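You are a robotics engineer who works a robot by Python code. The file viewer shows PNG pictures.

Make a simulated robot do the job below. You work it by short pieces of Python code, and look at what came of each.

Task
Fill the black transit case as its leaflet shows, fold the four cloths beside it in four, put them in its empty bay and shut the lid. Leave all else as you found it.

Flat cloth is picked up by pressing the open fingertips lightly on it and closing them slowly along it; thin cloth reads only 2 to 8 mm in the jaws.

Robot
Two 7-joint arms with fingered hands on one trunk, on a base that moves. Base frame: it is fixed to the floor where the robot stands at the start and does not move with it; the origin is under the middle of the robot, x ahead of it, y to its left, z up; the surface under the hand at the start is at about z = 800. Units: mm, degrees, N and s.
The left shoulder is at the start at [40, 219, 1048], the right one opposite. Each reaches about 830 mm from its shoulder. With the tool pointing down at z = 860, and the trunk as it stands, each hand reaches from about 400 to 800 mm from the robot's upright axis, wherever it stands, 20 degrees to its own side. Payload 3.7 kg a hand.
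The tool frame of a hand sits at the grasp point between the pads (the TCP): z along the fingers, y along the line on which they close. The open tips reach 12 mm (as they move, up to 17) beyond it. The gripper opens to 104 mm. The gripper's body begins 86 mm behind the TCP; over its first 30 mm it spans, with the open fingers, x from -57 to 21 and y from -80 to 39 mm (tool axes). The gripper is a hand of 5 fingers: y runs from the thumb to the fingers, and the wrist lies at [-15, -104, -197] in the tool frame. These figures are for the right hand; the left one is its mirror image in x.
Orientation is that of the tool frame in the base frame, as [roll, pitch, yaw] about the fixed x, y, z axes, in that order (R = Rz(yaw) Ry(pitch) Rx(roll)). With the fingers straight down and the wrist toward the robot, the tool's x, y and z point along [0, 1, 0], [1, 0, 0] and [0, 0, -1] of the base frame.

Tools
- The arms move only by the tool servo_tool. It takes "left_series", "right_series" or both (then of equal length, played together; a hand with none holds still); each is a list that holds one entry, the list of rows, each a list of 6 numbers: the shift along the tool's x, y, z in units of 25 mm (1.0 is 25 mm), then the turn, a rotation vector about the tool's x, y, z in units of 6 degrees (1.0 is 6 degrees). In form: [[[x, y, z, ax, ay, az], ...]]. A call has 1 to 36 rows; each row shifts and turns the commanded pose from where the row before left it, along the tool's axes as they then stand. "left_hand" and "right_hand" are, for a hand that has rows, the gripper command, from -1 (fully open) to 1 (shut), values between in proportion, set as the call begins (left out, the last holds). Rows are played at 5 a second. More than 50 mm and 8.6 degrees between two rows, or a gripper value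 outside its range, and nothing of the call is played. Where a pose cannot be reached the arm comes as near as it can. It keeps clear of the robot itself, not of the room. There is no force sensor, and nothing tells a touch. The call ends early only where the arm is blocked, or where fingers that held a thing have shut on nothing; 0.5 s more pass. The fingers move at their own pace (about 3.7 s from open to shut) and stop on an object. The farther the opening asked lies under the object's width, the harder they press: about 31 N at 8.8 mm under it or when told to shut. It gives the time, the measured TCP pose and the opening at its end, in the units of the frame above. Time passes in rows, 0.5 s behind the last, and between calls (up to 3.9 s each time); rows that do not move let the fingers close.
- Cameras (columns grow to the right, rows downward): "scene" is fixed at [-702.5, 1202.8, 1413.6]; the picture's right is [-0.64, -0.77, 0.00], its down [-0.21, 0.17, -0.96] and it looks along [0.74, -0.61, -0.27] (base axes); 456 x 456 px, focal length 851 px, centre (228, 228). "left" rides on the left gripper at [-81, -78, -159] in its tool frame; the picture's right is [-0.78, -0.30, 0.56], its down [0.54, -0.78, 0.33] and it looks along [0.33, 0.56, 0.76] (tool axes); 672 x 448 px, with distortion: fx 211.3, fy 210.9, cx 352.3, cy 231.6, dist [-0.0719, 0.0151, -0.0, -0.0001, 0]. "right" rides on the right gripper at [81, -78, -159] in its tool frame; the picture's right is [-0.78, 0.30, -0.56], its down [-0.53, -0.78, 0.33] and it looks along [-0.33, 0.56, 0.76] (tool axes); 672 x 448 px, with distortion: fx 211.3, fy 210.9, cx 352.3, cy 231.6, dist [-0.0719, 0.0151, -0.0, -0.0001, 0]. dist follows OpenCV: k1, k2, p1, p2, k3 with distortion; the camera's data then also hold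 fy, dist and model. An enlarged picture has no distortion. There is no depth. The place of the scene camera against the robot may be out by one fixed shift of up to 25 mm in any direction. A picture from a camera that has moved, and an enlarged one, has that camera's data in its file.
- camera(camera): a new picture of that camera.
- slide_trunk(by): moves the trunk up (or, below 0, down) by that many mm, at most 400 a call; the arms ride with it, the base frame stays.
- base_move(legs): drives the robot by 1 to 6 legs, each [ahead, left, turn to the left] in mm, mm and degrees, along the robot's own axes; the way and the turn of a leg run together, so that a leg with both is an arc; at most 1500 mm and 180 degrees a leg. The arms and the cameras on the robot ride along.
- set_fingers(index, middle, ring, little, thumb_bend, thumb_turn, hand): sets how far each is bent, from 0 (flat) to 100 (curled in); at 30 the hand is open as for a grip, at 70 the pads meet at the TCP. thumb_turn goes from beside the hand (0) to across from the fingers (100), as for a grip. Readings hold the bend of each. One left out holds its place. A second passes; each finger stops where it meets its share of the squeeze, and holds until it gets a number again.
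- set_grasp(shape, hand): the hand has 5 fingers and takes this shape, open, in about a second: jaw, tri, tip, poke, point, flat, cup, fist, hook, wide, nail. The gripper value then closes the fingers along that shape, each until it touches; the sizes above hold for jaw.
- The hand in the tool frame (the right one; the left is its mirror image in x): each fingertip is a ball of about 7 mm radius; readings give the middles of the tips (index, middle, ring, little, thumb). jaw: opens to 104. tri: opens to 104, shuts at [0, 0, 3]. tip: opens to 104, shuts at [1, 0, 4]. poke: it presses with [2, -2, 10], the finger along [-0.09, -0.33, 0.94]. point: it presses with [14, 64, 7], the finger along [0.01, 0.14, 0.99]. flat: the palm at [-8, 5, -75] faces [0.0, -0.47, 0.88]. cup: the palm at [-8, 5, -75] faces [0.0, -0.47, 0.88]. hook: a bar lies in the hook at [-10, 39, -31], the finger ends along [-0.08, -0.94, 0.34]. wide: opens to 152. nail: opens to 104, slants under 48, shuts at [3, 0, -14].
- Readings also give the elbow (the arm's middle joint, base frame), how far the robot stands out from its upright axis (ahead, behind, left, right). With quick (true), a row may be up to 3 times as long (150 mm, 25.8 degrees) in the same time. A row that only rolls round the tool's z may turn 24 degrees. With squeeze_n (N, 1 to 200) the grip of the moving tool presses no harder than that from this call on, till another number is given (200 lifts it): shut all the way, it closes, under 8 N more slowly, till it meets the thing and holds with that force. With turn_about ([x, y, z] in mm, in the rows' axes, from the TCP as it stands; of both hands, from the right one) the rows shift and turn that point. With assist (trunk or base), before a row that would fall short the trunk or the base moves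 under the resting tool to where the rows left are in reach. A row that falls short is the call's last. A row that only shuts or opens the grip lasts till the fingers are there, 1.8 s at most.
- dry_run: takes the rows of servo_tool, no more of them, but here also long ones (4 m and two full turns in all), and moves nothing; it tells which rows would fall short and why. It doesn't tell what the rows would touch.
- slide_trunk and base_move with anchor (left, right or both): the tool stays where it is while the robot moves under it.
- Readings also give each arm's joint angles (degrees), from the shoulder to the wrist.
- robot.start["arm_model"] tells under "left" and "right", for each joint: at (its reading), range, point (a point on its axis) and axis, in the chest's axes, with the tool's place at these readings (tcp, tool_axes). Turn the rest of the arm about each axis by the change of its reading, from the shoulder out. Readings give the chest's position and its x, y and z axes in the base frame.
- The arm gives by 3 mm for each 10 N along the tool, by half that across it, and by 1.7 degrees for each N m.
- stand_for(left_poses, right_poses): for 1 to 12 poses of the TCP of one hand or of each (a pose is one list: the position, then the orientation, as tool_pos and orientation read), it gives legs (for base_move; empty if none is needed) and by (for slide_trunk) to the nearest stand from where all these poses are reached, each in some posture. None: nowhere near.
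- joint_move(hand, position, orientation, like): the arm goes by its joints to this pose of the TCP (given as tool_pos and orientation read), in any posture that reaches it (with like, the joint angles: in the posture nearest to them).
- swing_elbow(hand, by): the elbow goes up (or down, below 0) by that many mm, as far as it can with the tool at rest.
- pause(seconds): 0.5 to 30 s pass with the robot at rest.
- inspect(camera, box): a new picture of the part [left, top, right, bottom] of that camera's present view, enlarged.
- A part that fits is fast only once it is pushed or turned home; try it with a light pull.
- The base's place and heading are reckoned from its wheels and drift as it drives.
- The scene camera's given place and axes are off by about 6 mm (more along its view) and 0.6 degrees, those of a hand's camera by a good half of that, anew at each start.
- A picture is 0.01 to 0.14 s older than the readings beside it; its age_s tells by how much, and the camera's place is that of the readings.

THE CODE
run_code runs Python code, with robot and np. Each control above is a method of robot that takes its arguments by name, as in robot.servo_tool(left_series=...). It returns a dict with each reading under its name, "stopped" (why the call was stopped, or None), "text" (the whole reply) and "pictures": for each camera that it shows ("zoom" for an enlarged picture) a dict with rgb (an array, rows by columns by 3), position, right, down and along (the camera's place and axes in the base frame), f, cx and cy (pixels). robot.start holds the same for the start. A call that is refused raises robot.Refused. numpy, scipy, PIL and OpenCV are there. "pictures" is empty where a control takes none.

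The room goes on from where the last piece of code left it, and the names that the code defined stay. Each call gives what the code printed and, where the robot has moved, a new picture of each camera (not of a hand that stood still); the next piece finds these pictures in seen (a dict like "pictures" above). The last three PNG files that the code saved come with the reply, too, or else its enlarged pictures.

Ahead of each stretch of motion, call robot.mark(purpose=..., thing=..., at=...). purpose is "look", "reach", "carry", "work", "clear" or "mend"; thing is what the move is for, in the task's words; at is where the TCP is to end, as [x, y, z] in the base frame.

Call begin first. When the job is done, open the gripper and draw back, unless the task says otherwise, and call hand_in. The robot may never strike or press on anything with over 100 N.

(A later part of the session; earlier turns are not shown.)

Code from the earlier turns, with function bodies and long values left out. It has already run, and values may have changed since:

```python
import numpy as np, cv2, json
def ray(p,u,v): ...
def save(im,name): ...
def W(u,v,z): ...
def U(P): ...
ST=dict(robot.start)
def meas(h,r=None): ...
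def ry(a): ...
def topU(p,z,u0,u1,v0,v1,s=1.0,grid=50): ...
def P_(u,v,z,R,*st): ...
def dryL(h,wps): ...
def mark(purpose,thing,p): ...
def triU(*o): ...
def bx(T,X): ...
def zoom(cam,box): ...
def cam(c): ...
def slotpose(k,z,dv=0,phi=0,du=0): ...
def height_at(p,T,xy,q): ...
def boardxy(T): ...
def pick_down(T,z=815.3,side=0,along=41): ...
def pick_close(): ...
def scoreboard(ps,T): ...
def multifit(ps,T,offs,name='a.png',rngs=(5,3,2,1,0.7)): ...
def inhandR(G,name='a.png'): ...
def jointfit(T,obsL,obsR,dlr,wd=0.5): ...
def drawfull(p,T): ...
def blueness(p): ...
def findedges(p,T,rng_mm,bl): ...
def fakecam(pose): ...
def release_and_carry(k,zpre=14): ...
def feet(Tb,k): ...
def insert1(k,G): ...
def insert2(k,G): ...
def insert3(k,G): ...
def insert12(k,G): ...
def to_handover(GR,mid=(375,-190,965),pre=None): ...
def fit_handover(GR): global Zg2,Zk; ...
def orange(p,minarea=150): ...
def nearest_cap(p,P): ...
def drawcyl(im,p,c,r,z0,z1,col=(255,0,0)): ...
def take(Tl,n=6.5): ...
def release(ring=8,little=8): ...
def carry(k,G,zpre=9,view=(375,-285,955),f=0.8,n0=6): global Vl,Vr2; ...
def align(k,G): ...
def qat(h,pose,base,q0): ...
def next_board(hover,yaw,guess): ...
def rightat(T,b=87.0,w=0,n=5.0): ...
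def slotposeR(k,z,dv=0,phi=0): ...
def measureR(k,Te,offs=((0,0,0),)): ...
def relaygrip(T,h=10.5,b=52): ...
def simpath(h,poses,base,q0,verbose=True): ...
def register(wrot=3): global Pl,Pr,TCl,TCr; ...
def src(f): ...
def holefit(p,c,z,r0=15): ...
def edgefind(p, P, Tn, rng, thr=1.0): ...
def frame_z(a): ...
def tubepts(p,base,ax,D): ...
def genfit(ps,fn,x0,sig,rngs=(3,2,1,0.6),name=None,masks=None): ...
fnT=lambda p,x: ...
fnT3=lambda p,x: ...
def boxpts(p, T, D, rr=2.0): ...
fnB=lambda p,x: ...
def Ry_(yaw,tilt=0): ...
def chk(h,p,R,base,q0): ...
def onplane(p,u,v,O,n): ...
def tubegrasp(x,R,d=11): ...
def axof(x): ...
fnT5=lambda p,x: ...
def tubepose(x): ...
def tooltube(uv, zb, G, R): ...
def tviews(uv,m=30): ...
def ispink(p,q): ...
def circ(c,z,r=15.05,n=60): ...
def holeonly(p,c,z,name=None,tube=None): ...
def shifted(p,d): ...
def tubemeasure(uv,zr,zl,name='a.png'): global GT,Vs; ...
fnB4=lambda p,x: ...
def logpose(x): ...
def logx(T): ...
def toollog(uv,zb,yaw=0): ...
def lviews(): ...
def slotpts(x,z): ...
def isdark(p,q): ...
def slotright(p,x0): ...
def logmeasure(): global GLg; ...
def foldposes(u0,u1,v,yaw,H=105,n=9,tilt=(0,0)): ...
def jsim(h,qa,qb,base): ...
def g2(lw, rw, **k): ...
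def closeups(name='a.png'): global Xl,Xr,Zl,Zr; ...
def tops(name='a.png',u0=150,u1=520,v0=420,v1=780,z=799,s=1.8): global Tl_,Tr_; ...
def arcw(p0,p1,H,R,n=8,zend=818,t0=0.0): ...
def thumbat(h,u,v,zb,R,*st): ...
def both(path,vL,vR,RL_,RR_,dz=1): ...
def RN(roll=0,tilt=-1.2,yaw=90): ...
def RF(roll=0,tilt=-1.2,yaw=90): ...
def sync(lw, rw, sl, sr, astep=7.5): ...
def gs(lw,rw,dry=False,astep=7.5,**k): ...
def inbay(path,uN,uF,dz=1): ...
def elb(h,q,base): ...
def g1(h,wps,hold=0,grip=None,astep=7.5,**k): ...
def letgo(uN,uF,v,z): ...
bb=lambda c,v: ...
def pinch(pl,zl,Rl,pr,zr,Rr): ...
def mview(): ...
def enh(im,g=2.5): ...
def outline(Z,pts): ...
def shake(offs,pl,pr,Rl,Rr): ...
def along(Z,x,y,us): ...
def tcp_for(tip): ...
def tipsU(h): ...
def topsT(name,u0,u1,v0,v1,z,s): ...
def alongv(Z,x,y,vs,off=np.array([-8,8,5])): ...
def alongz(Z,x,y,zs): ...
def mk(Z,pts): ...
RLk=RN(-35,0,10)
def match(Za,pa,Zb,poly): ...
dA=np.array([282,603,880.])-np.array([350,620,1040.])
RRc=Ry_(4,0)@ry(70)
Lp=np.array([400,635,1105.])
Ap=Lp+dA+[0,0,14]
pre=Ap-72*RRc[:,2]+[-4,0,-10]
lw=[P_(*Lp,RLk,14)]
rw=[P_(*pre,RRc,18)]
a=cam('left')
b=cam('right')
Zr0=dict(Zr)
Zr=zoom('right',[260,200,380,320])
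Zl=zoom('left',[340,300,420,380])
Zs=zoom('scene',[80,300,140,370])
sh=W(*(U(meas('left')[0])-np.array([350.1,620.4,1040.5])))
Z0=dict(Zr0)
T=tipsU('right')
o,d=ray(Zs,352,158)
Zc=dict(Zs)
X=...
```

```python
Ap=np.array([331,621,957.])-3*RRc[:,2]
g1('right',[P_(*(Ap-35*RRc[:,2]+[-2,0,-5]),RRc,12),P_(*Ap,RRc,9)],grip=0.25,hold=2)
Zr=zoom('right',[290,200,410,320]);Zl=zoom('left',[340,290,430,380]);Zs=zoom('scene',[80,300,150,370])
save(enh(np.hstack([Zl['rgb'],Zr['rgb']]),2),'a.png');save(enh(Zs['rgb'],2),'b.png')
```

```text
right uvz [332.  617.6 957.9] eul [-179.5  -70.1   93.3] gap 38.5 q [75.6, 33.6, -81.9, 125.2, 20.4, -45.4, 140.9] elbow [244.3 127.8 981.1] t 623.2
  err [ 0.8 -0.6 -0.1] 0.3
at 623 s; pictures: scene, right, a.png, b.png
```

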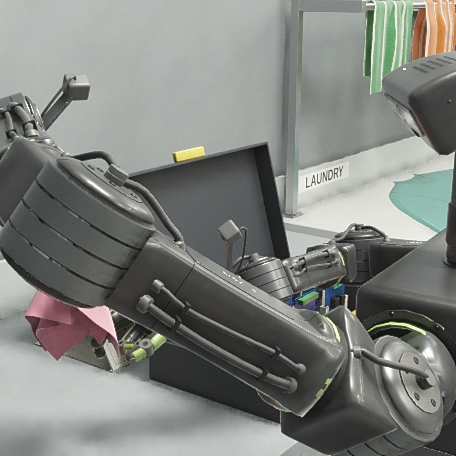

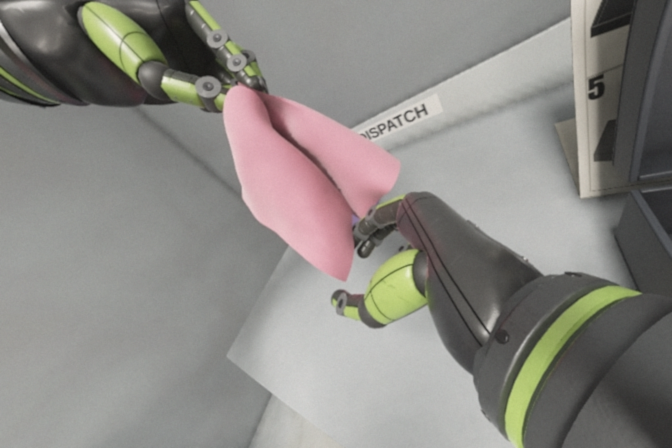

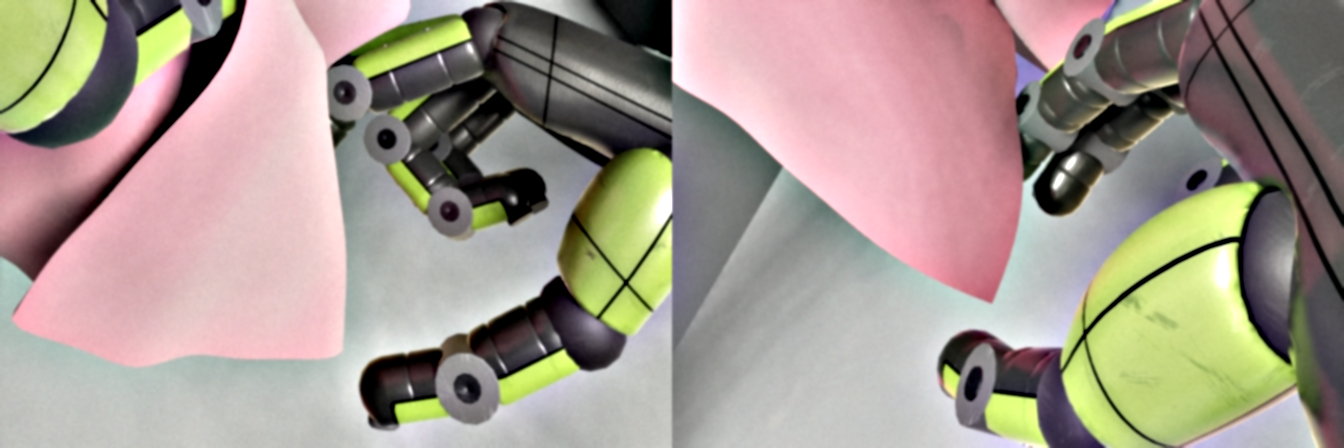

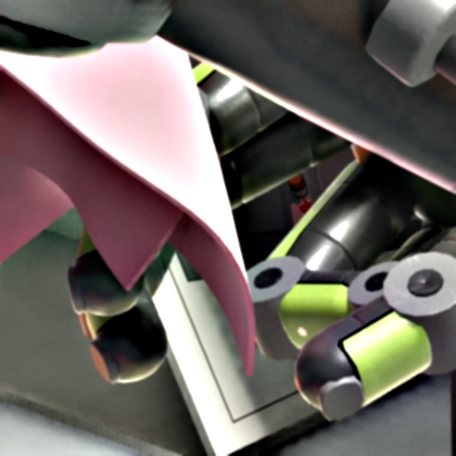

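```python
T=tipsU('right');print(T)
offs=[]
for X,p in ((W(*T[1]),(128,343)),(W(*T[2]),(335,375))):
    o,d=ray(Zs,*p);offs.append((X-o)-d*((X-o)@d));print(U(offs[-1]))
Zc=dict(Zs);Zc['position']=Zs['position']+np.mean(offs,0)
A_=triU((Zc,250,378),(Zr,320,302));print(A_,triU((Zl,340,353),(Zr,320,302)))
p,R=meas('right');print('tool',R.T@(W(*A_[0])-p))
print('B ray',alongv(Zc,128,290,(620,630,640,650),off=np.zeros(3)))
```

```text
[array([357.6, 625.6, 963.5]), array([357.5, 620.1, 949.7]), array([304.9, 618.5, 956.5])]
[ 4.3  6.5 -3.3]
[ 5.7  7.5 -3.3]
(array([321.6, 623.5, 953.1]), [0.1, 0.1]) (array([322.4, 626.3, 950.2]), [0.4, 0.4])
tool [ -2.3 -10.    7.8]
B ray [array([358., 620., 961.]), array([348., 630., 967.]), array([338., 640., 973.]), array([327., 650., 980.])]
at 623 s; pictures: none, as the robot has not moved
```

```python
Ap2=Ap+RRc@np.array([8,-5,-1.])
g1('right',[P_(*Ap2,RRc,5)]+[P_(*Ap2,RRc)]*8,grip=1,squeeze_n=25)
print(ST['right_fingertips'])
Zr=zoom('right',[290,200,410,320]);Zl=zoom('left',[340,290,430,380]);Zs=zoom('scene',[80,300,150,370])
save(enh(np.hstack([Zl['rgb'],Zr['rgb']]),2),'a.png');save(enh(Zs['rgb'],2),'b.png')
```

```text
right uvz [326.5 619.8 965.9] eul [-179.5  -70.1   93.3] gap 0.0 q [76.5, 33.1, -81.3, 126.1, 21.4, -47.0, 141.1] elbow [246.2 131.5 985. ] t 625.7
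  err [0.5 0.2 0. ] 0.3
[[8.8, 0.6, 3.3], [-8.3, 1.7, 5.9], [-25.2, -6.8, -54.1], [-35.8, -8.1, -61.8], [-0.7, -6.7, 4.3]]
at 626 s; pictures: scene, right, a.png, b.png
```

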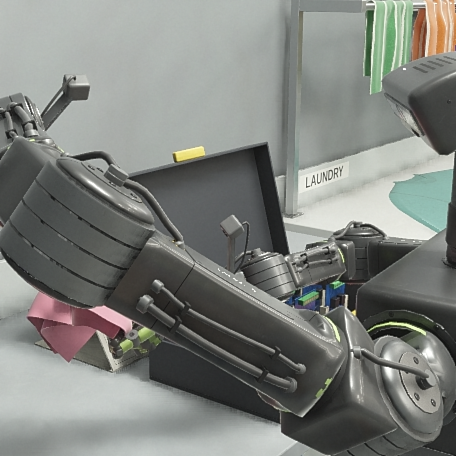

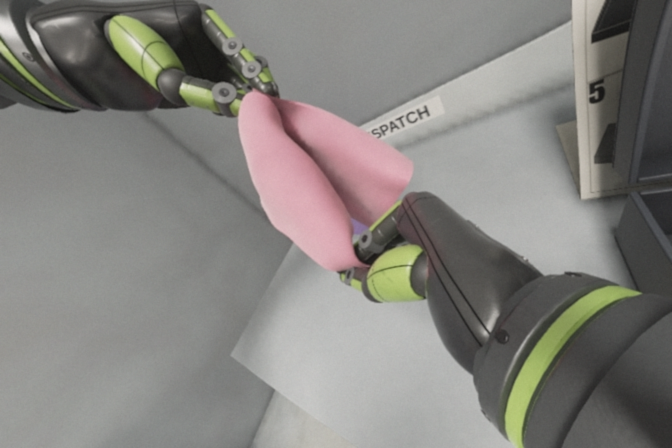

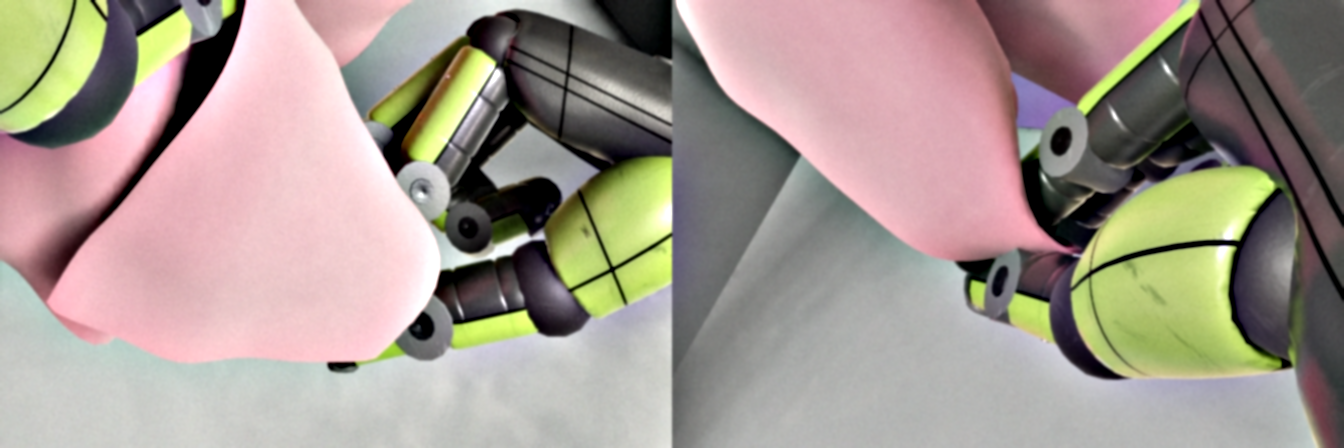

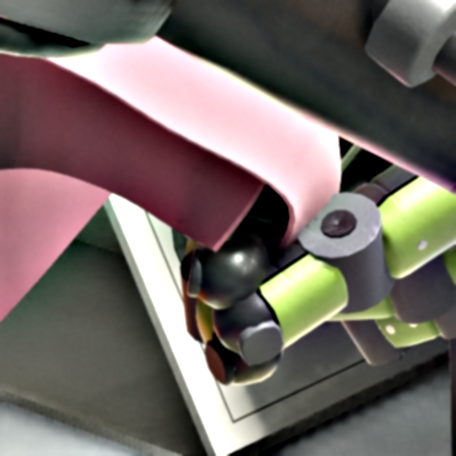

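```python
Ap3=Ap2+np.array([-8,-28,6.])
g1('right',[P_(*Ap3,RRc,10)],hold=2)
Zr=zoom('right',[270,190,410,320]);Zl=zoom('left',[340,290,450,380]);Zs=zoom('scene',[80,290,165,375])
save(enh(np.hstack([Zl['rgb'],Zr['rgb']]),2),'a.png');save(enh(Zs['rgb'],2),'b.png')
```

```text
right uvz [318.6 591.9 972.1] eul [-179.4  -70.2   93.2] gap 0.0 q [76.6, 38.8, -80.2, 130.6, 23.6, -46.1, 140.1] elbow [232.7 102.8 989. ] t 627.5
  err [0.5 0.3 0.2] 0.4
at 628 s; pictures: scene, right, a.png, b.png
```

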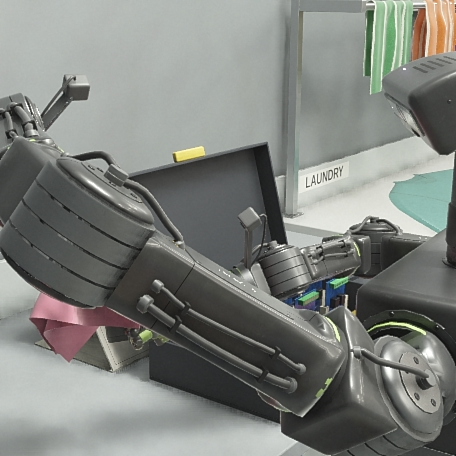

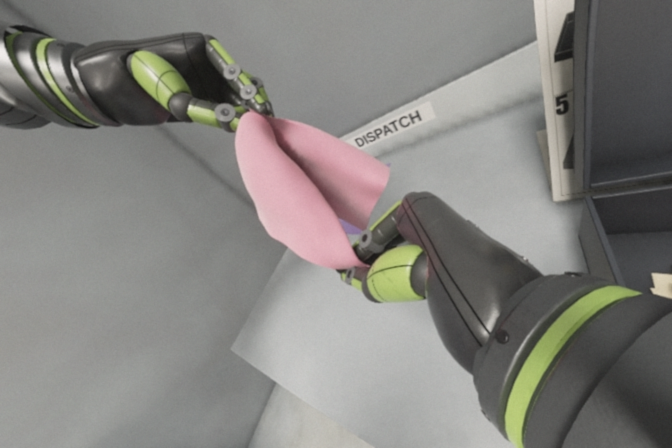

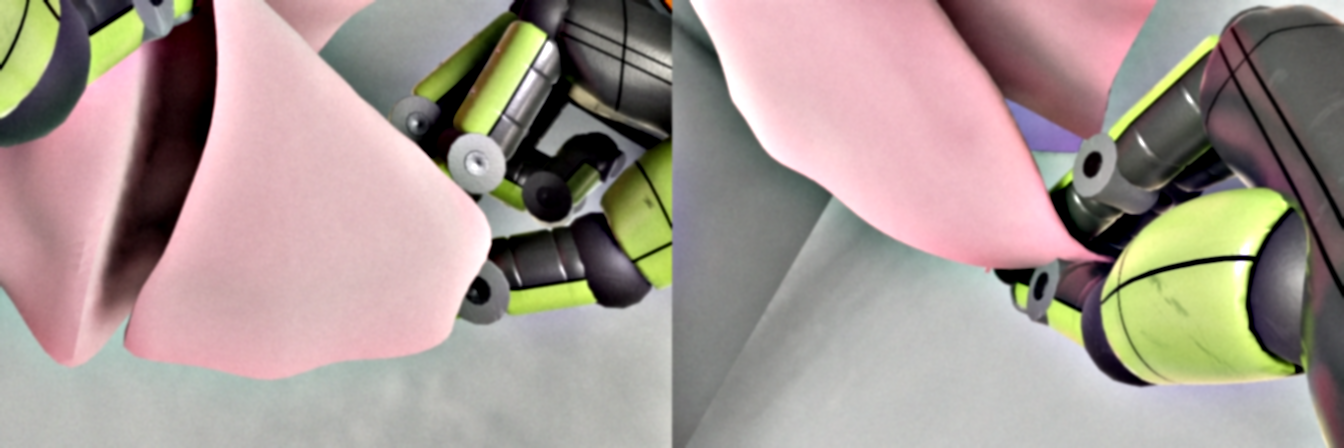

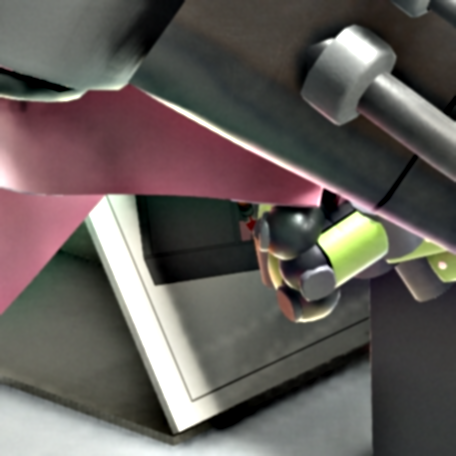

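```python
RRh=Ry_(10,0)@ry(25)
lw=[P_(400,645,1095,RLk,14),P_(400,670,1070,RLk,14)]
rw=[P_(335,545,1015,Ry_(6,0)@ry(52),16),P_(385,522,1095,RRh,18)]
gs(lw,rw,dry=True)
gs(lw,rw,hold=1)
Zr=zoom('right',[270,200,410,330]);Zl=zoom('left',[340,150,560,380])
save(enh(np.hstack([Zl['rgb'],Zr['rgb']]),2),'a.png');print(ST['right_fingertips'])
```

```text
11 every row is in reach
left uvz [ 400.6  670.8 1069.2] eul [179.9  35.   79.7] gap 0.0 q [135.5, 51.7, -120.6, 94.9, 132.5, -47.8, 28.5] elbow [  61.9  951.2 1189. ] t 630.5
  err [ 0.6  0.8 -0.8] 0.3
right uvz [ 384.9  521.8 1095.3] eul [-179.7  -25.   100. ] gap 0.0 q [120.3, 31.5, -86.5, 99.4, 92.6, -69.3, 77.3] elbow [ 218.5  136.3 1189.1] t 630.5
  err [-0.1 -0.2  0.3] 0.3
[[8.2, 0.2, 3.2], [-9.1, -0.6, 3.7], [-24.2, -3.9, -66.1], [-37.1, -5.6, -70.9], [-0.1, -3.0, 3.3]]
at 631 s; pictures: scene, right, left, a.png
```

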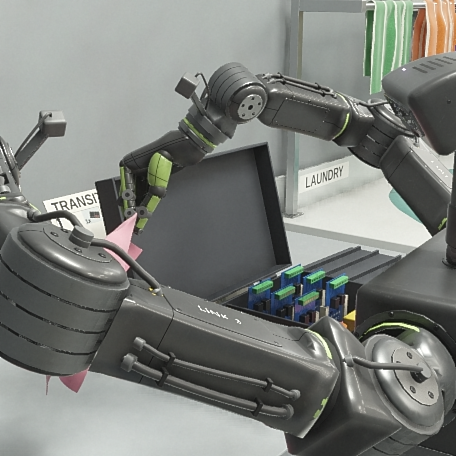

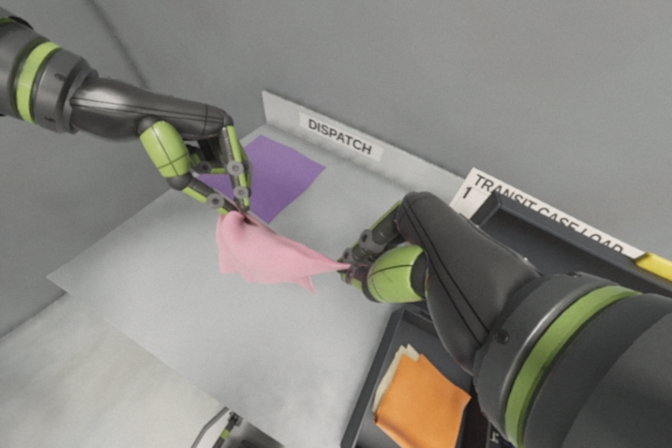

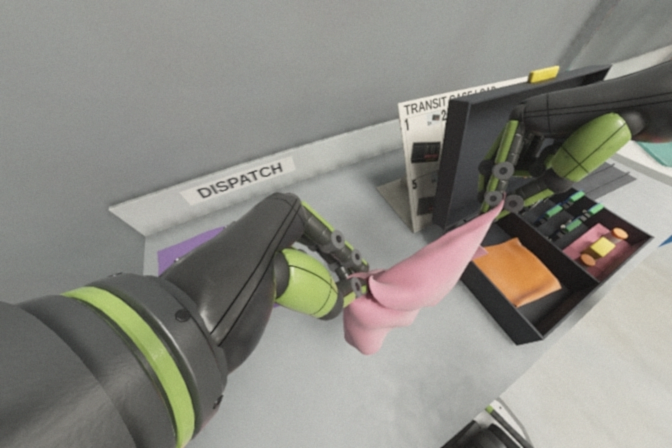

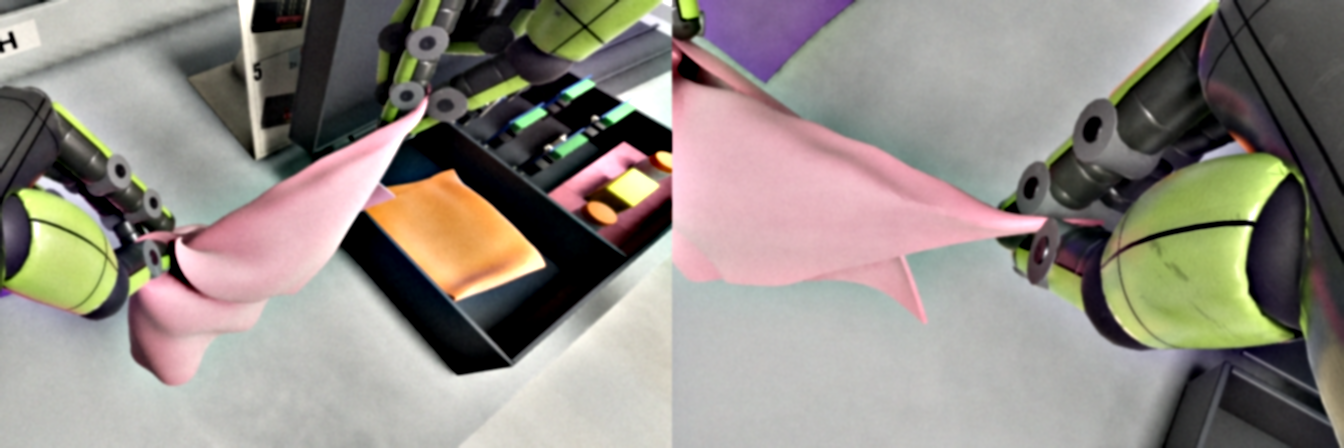

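```python
RRh=Ry_(12,-8)@ry(38)
RLv=RN(-55,0,10)
lw=[P_(400,680,1085,RLk,14)];rw=[P_(388,575,1192,RRh,20)]
gs(lw,rw,dry=True)
gs(lw,rw)
g1('left',[P_(400,680,1085,RLk)]*4+[P_(395,720,1090,RLk,14),P_(385,745,1010,RLv,20)],grip=0.0,hold=5)
a=cam('left');b=cam('right');save(np.hstack([a['rgb'],b['rgb']]),'a.png')
Zs=zoom('scene',[0,150,300,450]);save(enh(Zs['rgb'],2),'b.png')
```

```text
6 every row is in reach
left uvz [ 400.5  680.3 1084.8] eul [-180.    35.1   79.9] gap 0.0 q [136.0, 51.9, -119.2, 92.4, 133.5, -51.1, 27.5] elbow [  60.1  951.4 1190.1] t 635.0
  err [ 0.5  0.3 -0.2] 0.1
right uvz [ 389.   574.7 1192.2] eul [170.2 -37.4 108. ] gap 0.0 q [122.2, 26.8, -80.1, 90.8, 92.8, -61.8, 77.9] elbow [ 219.3  159.6 1205.1] t 635.0
  err [ 1.  -0.3  0.2] 0.3
left uvz [ 384.8  745.5 1009.1] eul [-180.    55.1   79.9] gap 51.9 q [116.4, 68.6, -112.4, 92.7, 149.3, -48.3, 7.8] elbow [  25.4  998.5 1097.8] t 639.4
  err [-0.2  0.5 -0.9] 0.1
at 639 s; pictures: scene, right, left, a.png, b.png
```

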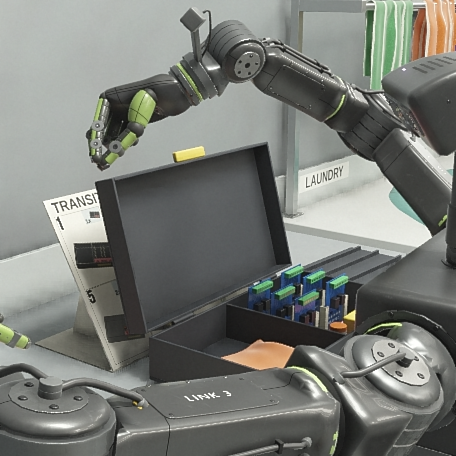

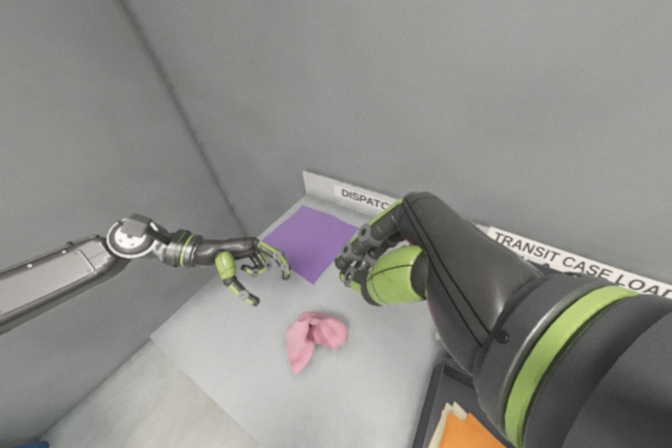

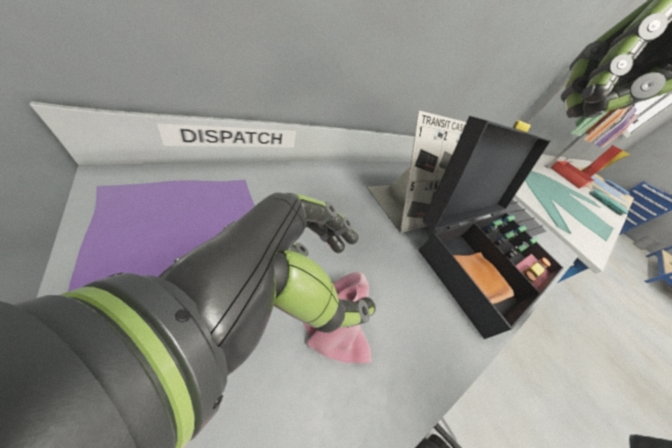

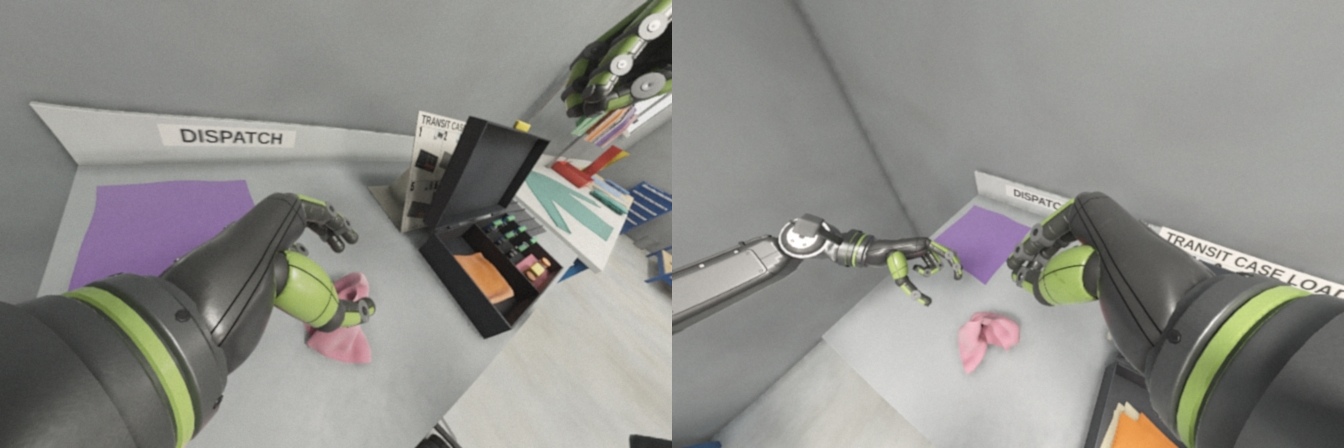

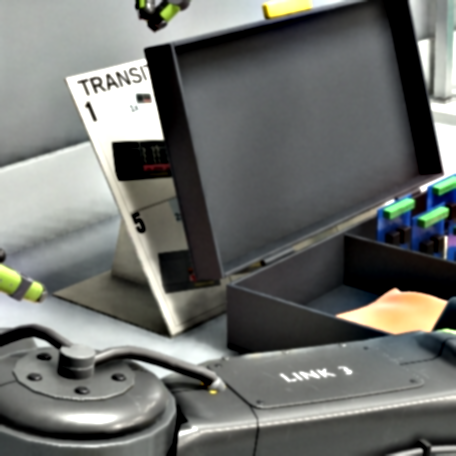

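```python
Zr=zoom('right',[275,300,360,380]);Zl=zoom('left',[295,260,390,375])
save(enh(np.hstack([Zl['rgb'],Zr['rgb']]),2),'a.png')
save(np.hstack([topU(Zl,805,270,500,540,770,2.8),topU(Zr,805,270,500,540,770,2.8)]),'b.png')
```

```text
at 639 s; pictures: a.png, b.png
```

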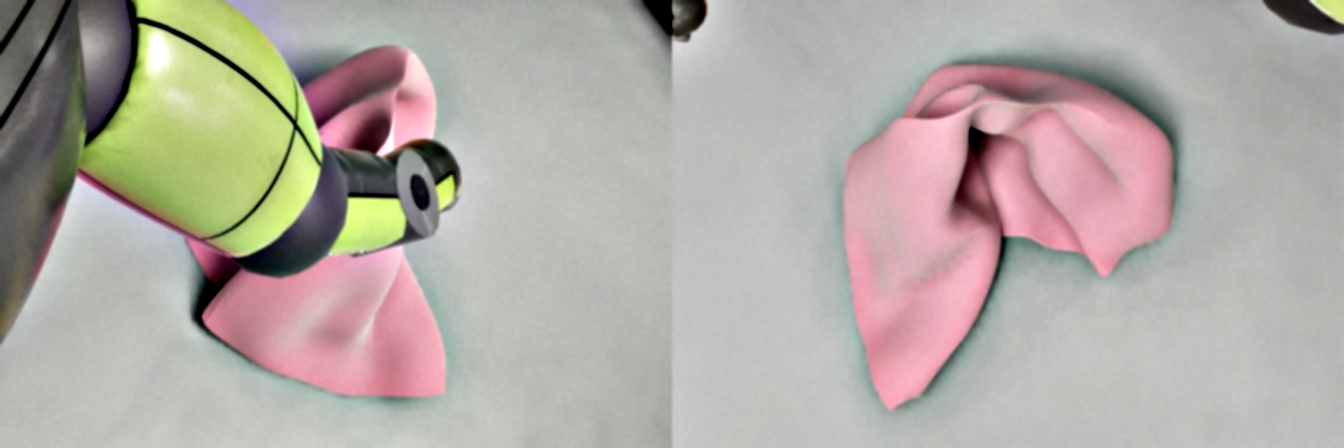

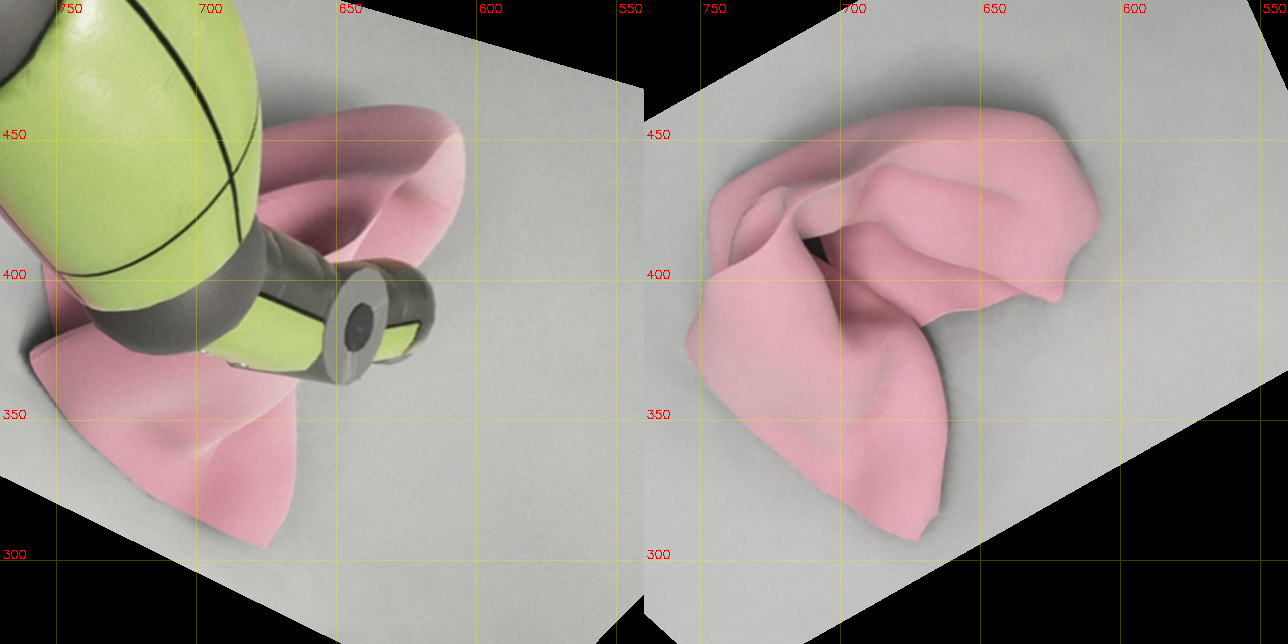

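```python
Z1=zoom('right',[278,340,318,378]);Z2=zoom('right',[312,320,352,355]);Z3=zoom('left',[335,330,380,370]);Z4=zoom('left',[298,318,345,362])
save(enh(np.vstack([np.hstack([Z1['rgb'],Z2['rgb']]),np.hstack([Z3['rgb'],Z4['rgb']])]),3),'a.png')
```

```text
at 639 s; pictures: a.png
```

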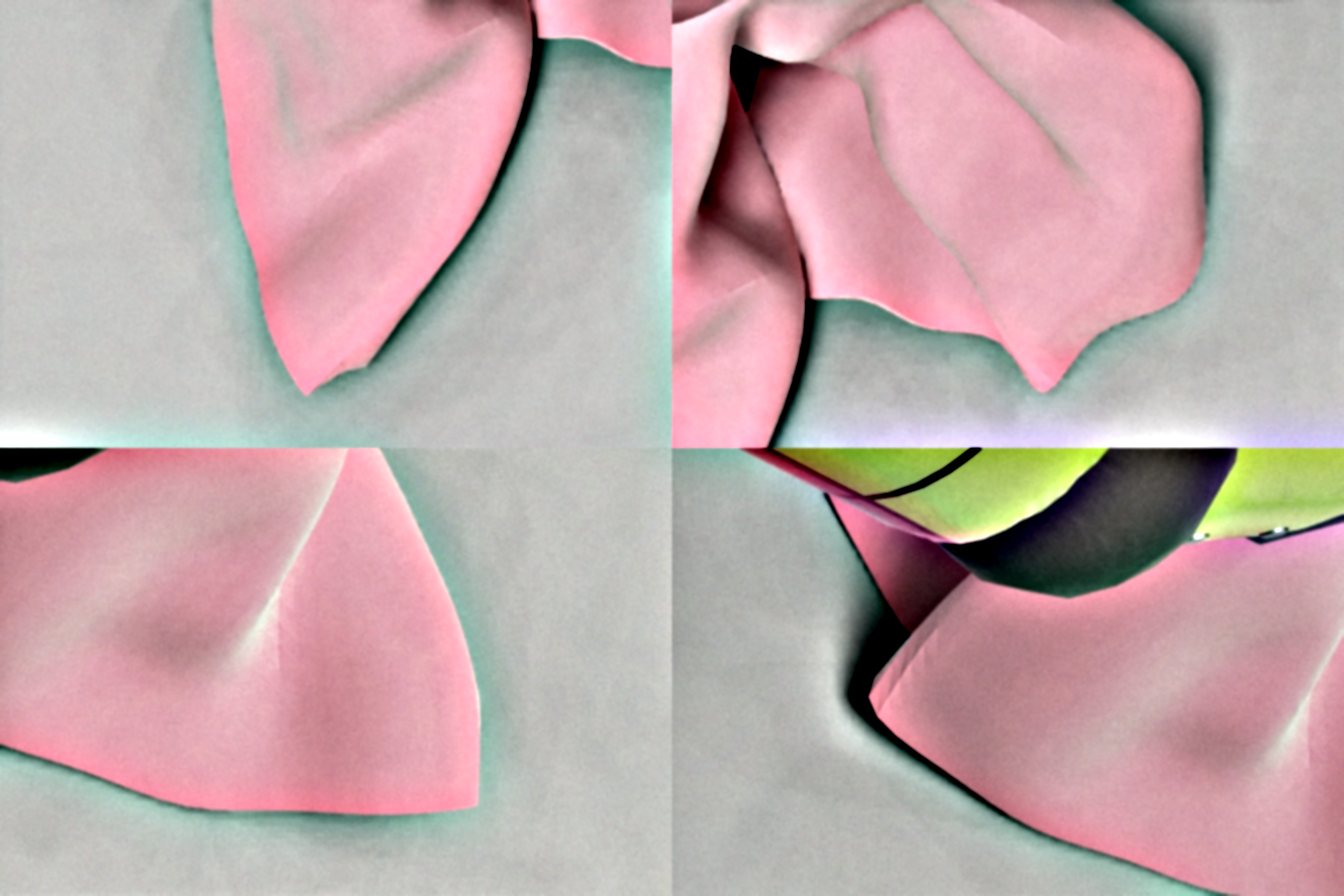

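```python
RLc=RN(0,-1.2,88);RRw=Ry_(15,0)@ry(20)
Nc=np.array([346.,690.5])
lw=[P_(372,725,940,RN(-25,0,48),22),P_(*Nc,838,RLc,20)]
rw=[P_(385,530,1090,Ry_(14,-3)@ry(28),24),P_(380,490,985,RRw,24)]
gs(lw,rw,dry=True)
mark('mend','pink cloth',(*Nc,810))
gs(lw,rw,lg=0.42,rg=0.42)
print(tipsU('left'))
topsT('a.png',280,440,610,780,802,3.6)
```

```text
14 every row is in reach
left uvz [345.9 690.6 837.5] eul [178.9   0.1   2.1] gap 28.8 q [99.0, 52.8, -104.9, 95.9, 128.1, -60.1, -62.1] elbow [ 112.1  958.4 1074. ] t 643.2
  err [-0.1  0.1 -0.5] 0.2
right uvz [380.3 489.1 985.1] eul [179.9 -20.3 104.9] gap 30.2 q [111.5, 39.2, -92.8, 112.3, 81.5, -62.0, 76.3] elbow [ 219.7   99.8 1141. ] t 643.2
  err [ 0.3 -0.9  0.1] 0.3
[array([337. , 668.6, 833.8]), array([356. , 668.7, 833.7]), array([344.9, 714.4, 834.5])]
at 643 s; pictures: scene, right, left, a.png
```

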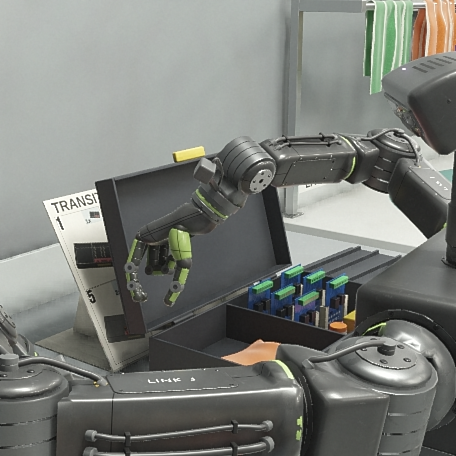

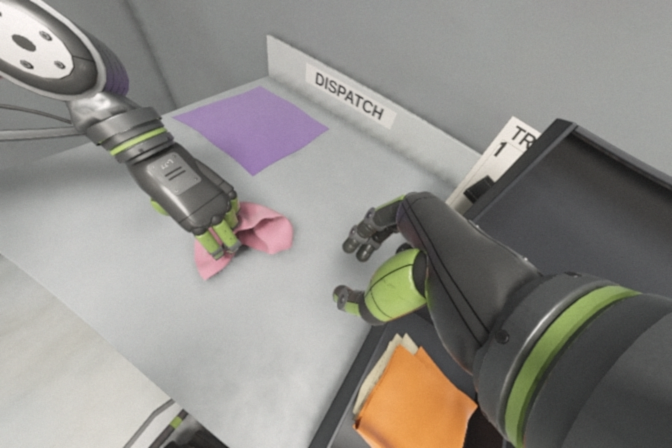

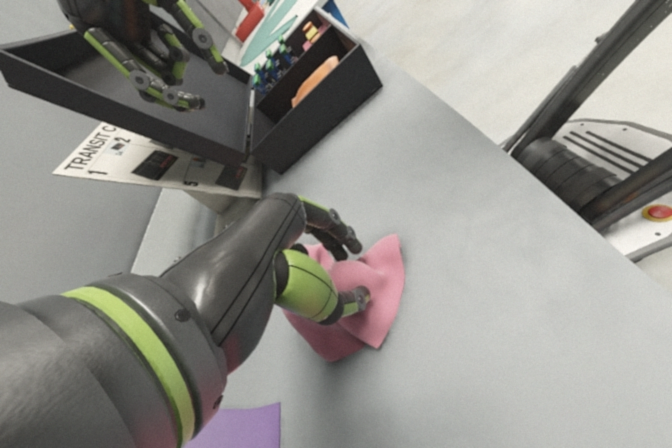

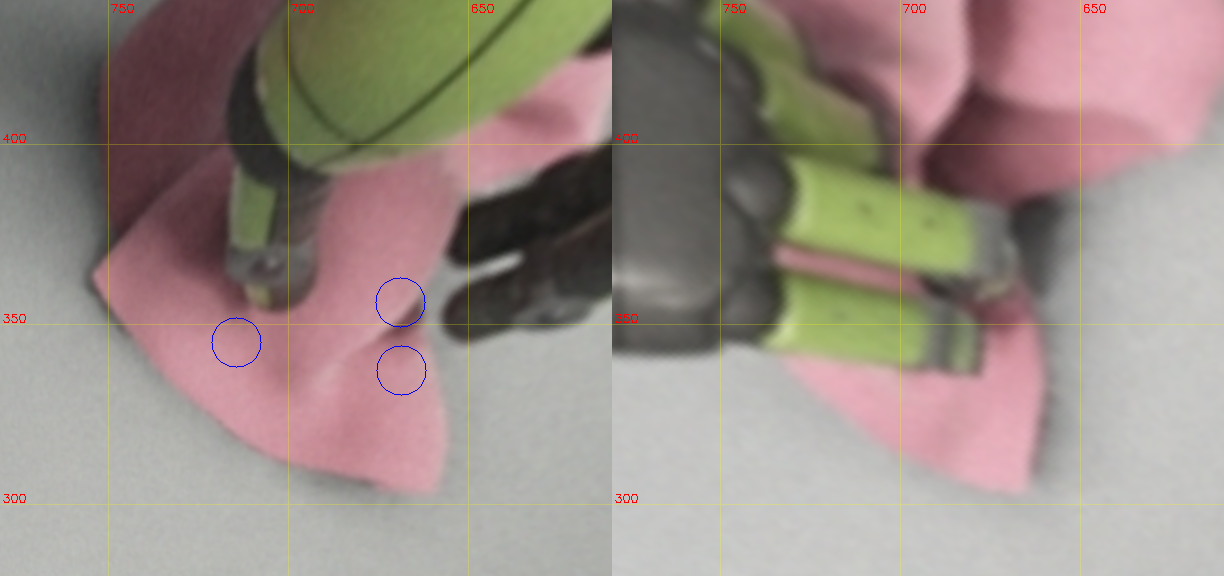

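```python
RLc=RN(0,-1.5,62);Nc=np.array([335.5,687.])
g1('left',[P_(*Nc,820,RLc,8),P_(*Nc,808,RLc,5)],hold=1)
print(tipsU('left'),ST['left_fingertips'])
Zl=zoom('left',[310,200,440,340]);Zr=zoom('right',[165,200,275,300]);save(enh(np.hstack([Zl['rgb'],Zr['rgb']]),2),'a.png')
```

```text
left uvz [335.9 687.  810.8] eul [178.3   0.2  27.9] gap 31.9 q [104.1, 58.5, -116.1, 110.1, 109.7, -38.3, -27.4] elbow [  83.4  975.8 1084. ] t 645.3
  err [0.4 0.  2.8] 0.3
[array([339.1, 664.1, 808.1]), array([354.5, 671.7, 807.2]), array([324.7, 708. , 807.6])] [[-7.9, 21.7, 3.4], [9.3, 22.2, 4.2], [25.1, -7.2, -55.1], [36.2, -8.6, -61.9], [-0.1, -23.8, 2.5]]
at 645 s; pictures: scene, left, a.png
```

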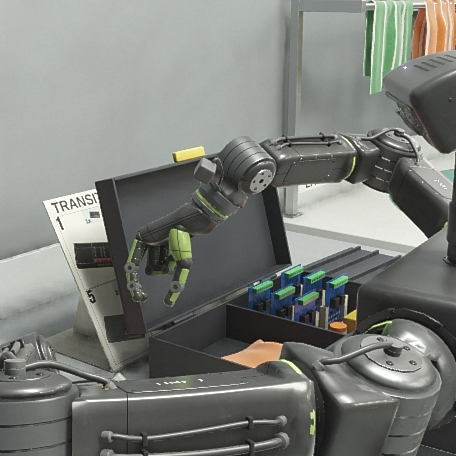

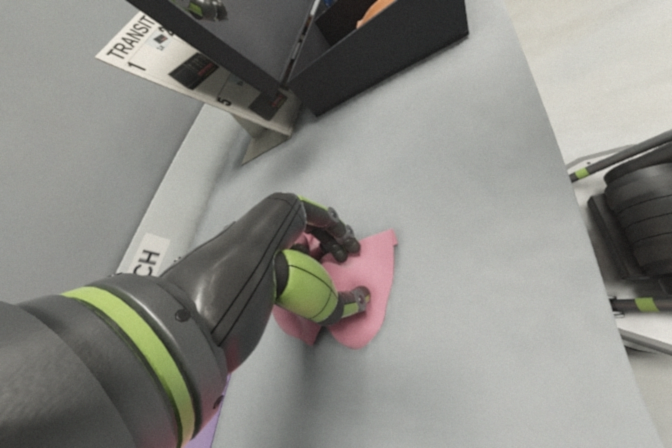

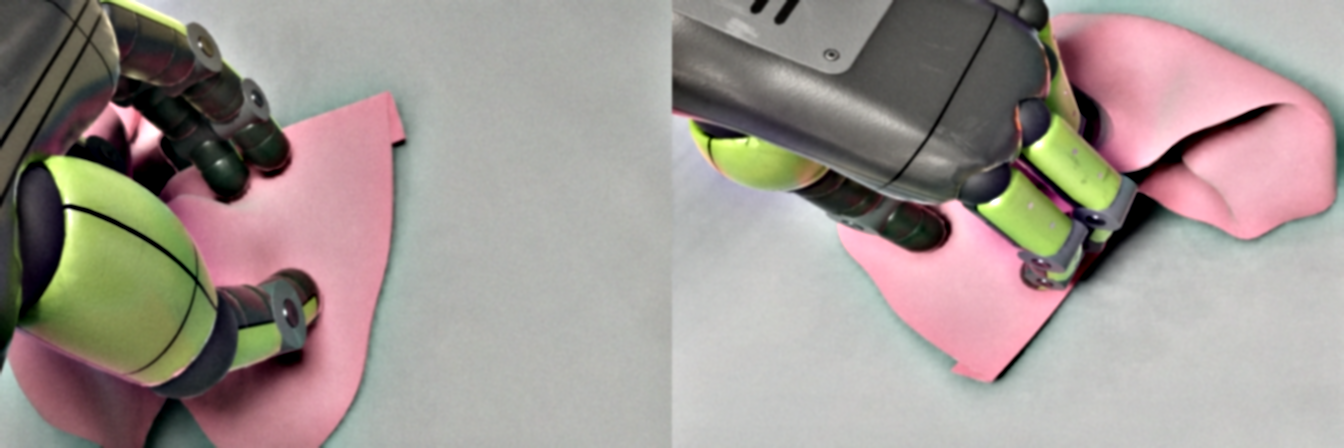

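```python
g1('left',[P_(*Nc,808,RLc)]*5+[P_(*Nc,809.3,RLc)]*5,grip=1,squeeze_n=30)
print(ST['left_fingertips'])
g1('left',[P_(*(Nc+[3,0]),860,RLc,10)])
print(ST['left_fingertips'])
Zl=zoom('left',[310,200,440,340]);Zr=zoom('right',[150,180,290,300]);save(enh(np.hstack([Zl['rgb'],Zr['rgb']]),2),'a.png')
```

```text
left uvz [336.  686.6 810.9] eul [178.2   0.2  27.9] gap 0.0 q [104.1, 58.5, -116.0, 110.2, 109.8, -38.2, -27.5] elbow [  82.5  975.9 1083.1] t 649.2
  err [ 0.5 -0.4  1.6] 0.4
[[-7.8, 3.4, 3.9], [9.9, 4.8, 3.5], [25.6, -5.3, -64.3], [37.5, -5.5, -70.0], [2.1, -8.1, 2.0]]
left uvz [338.2 686.9 859.3] eul [178.3   0.3  27.9] gap 0.0 q [108.4, 59.3, -111.9, 110.3, 112.9, -45.2, -25.9] elbow [  76.8  977.5 1097. ] t 650.8
  err [-0.3 -0.1 -0.7] 0.4
[[-7.8, 3.4, 3.9], [9.9, 4.8, 3.5], [25.6, -5.3, -64.3], [37.5, -5.5, -70.0], [2.1, -8.1, 2.0]]
at 651 s; pictures: scene, left, a.png
```

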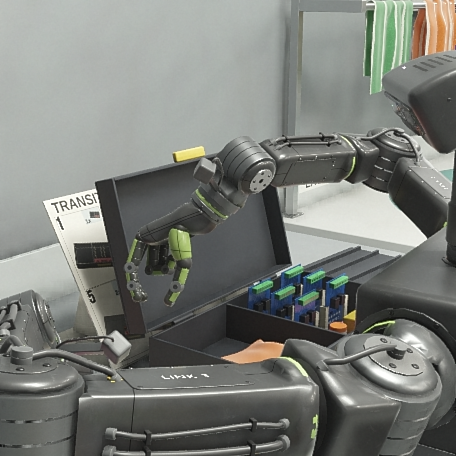

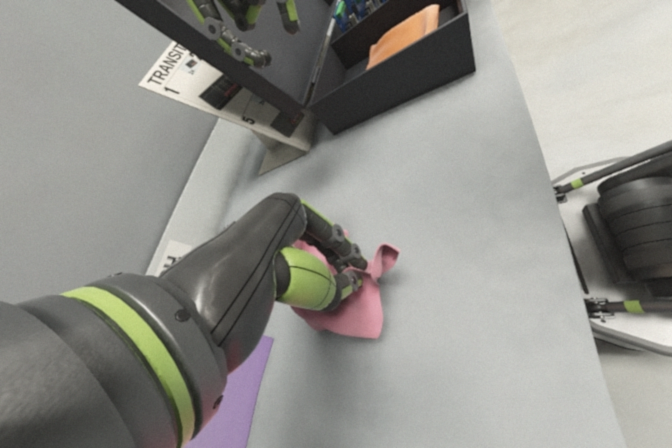

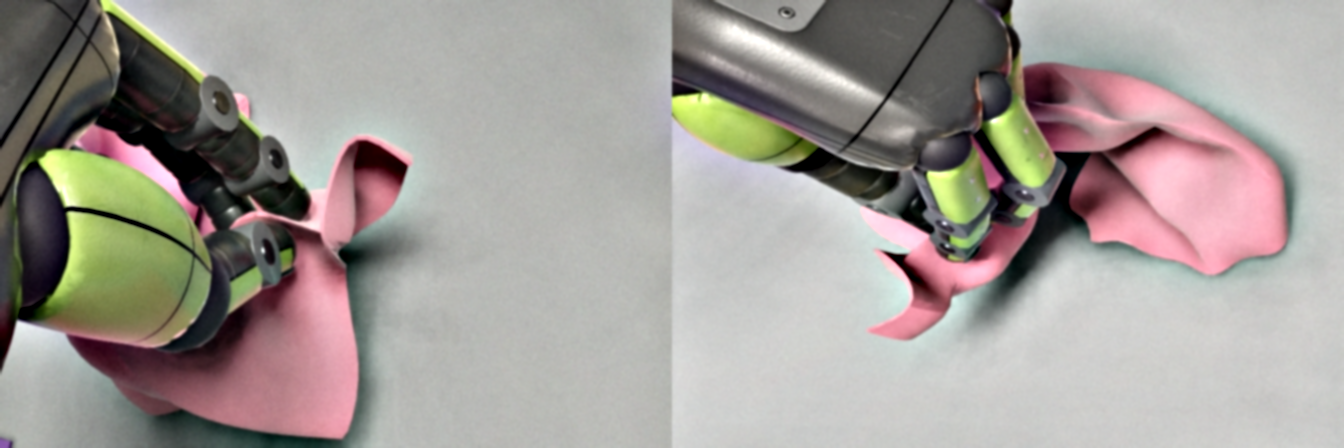

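```python
RLh=RN(-8,-8,50)
wp=[P_(365,690,980,RN(0,-2,58),30),P_(370,690,1160,RLh,32)]
dryL('left',wp)
g1('left',wp,hold=5)
a=cam('left');b=cam('right');save(np.hstack([a['rgb'],b['rgb']]),'a.png')
Zs=zoom('scene',[0,200,256,456]);save(enh(Zs['rgb'],2),'b.png')
```

```text
11 every row is in reach
left uvz [ 370.6  690.4 1158.9] eul [172.1   8.2  40.1] gap 0.0 q [132.0, 46.7, -99.3, 78.6, 134.8, -75.0, -13.8] elbow [  84.2  932.4 1200. ] t 654.4
  err [ 0.6  0.4 -1.1] 0.2
at 654 s; pictures: scene, left, a.png, b.png
```

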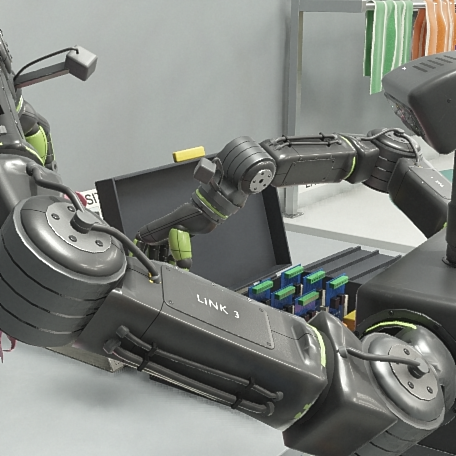

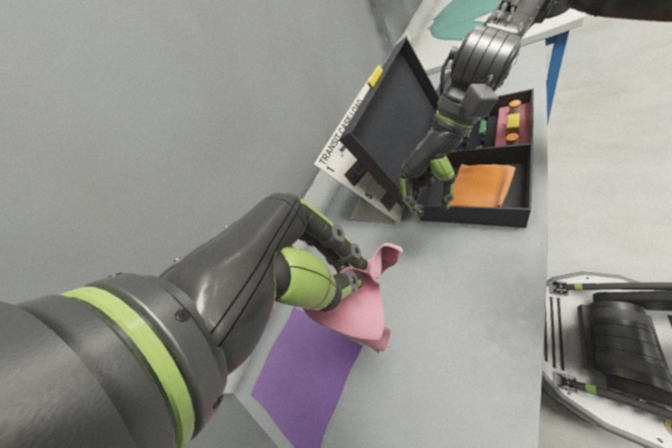

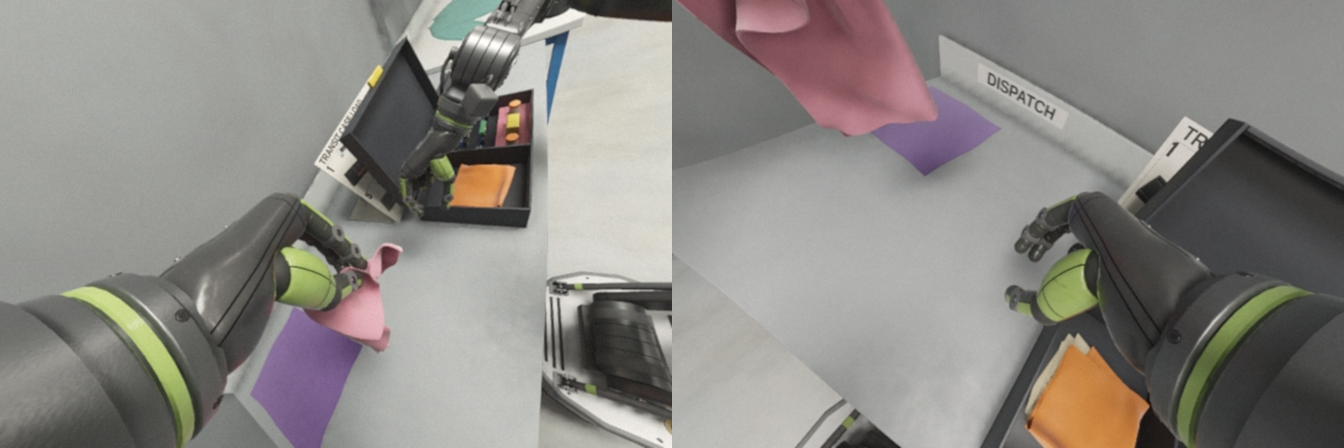

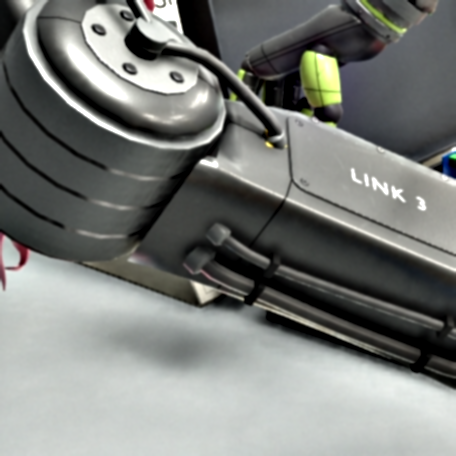

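```python
Zr=zoom('right',[0,0,290,160]);Zl=zoom('left',[290,230,420,365]);save(enh(np.hstack([Zl['rgb'],Zr['rgb']]),2),'a.png')
Zs=zoom('scene',[0,310,60,380]);save(enh(Zs['rgb'],2),'b.png')
b=cam('right')
def alongw(Z,x,y,vs):
    return alongv(Z,x,y,vs,off=np.zeros(3))
print(U(b['position']))
for p in [(175,135),(265,118),(140,120),(70,30)]: print(p,alongw(b,*p,(660,690,720)))
```

```text
[ 298.4  491.  1161.1]
(175, 135) [array([ 360.,  660., 1036.]), array([ 371.,  690., 1014.]), array([382., 720., 992.])]
(265, 118) [array([ 451.,  660., 1014.]), array([478., 690., 988.]), array([505., 720., 962.])]
(140, 120) [array([ 344.,  660., 1055.]), array([ 352.,  690., 1036.]), array([ 361.,  720., 1017.])]
(70, 30) [array([ 341.,  660., 1099.]), array([ 348.,  690., 1088.]), array([ 356.,  720., 1077.])]
at 654 s; pictures: a.png, b.png
```

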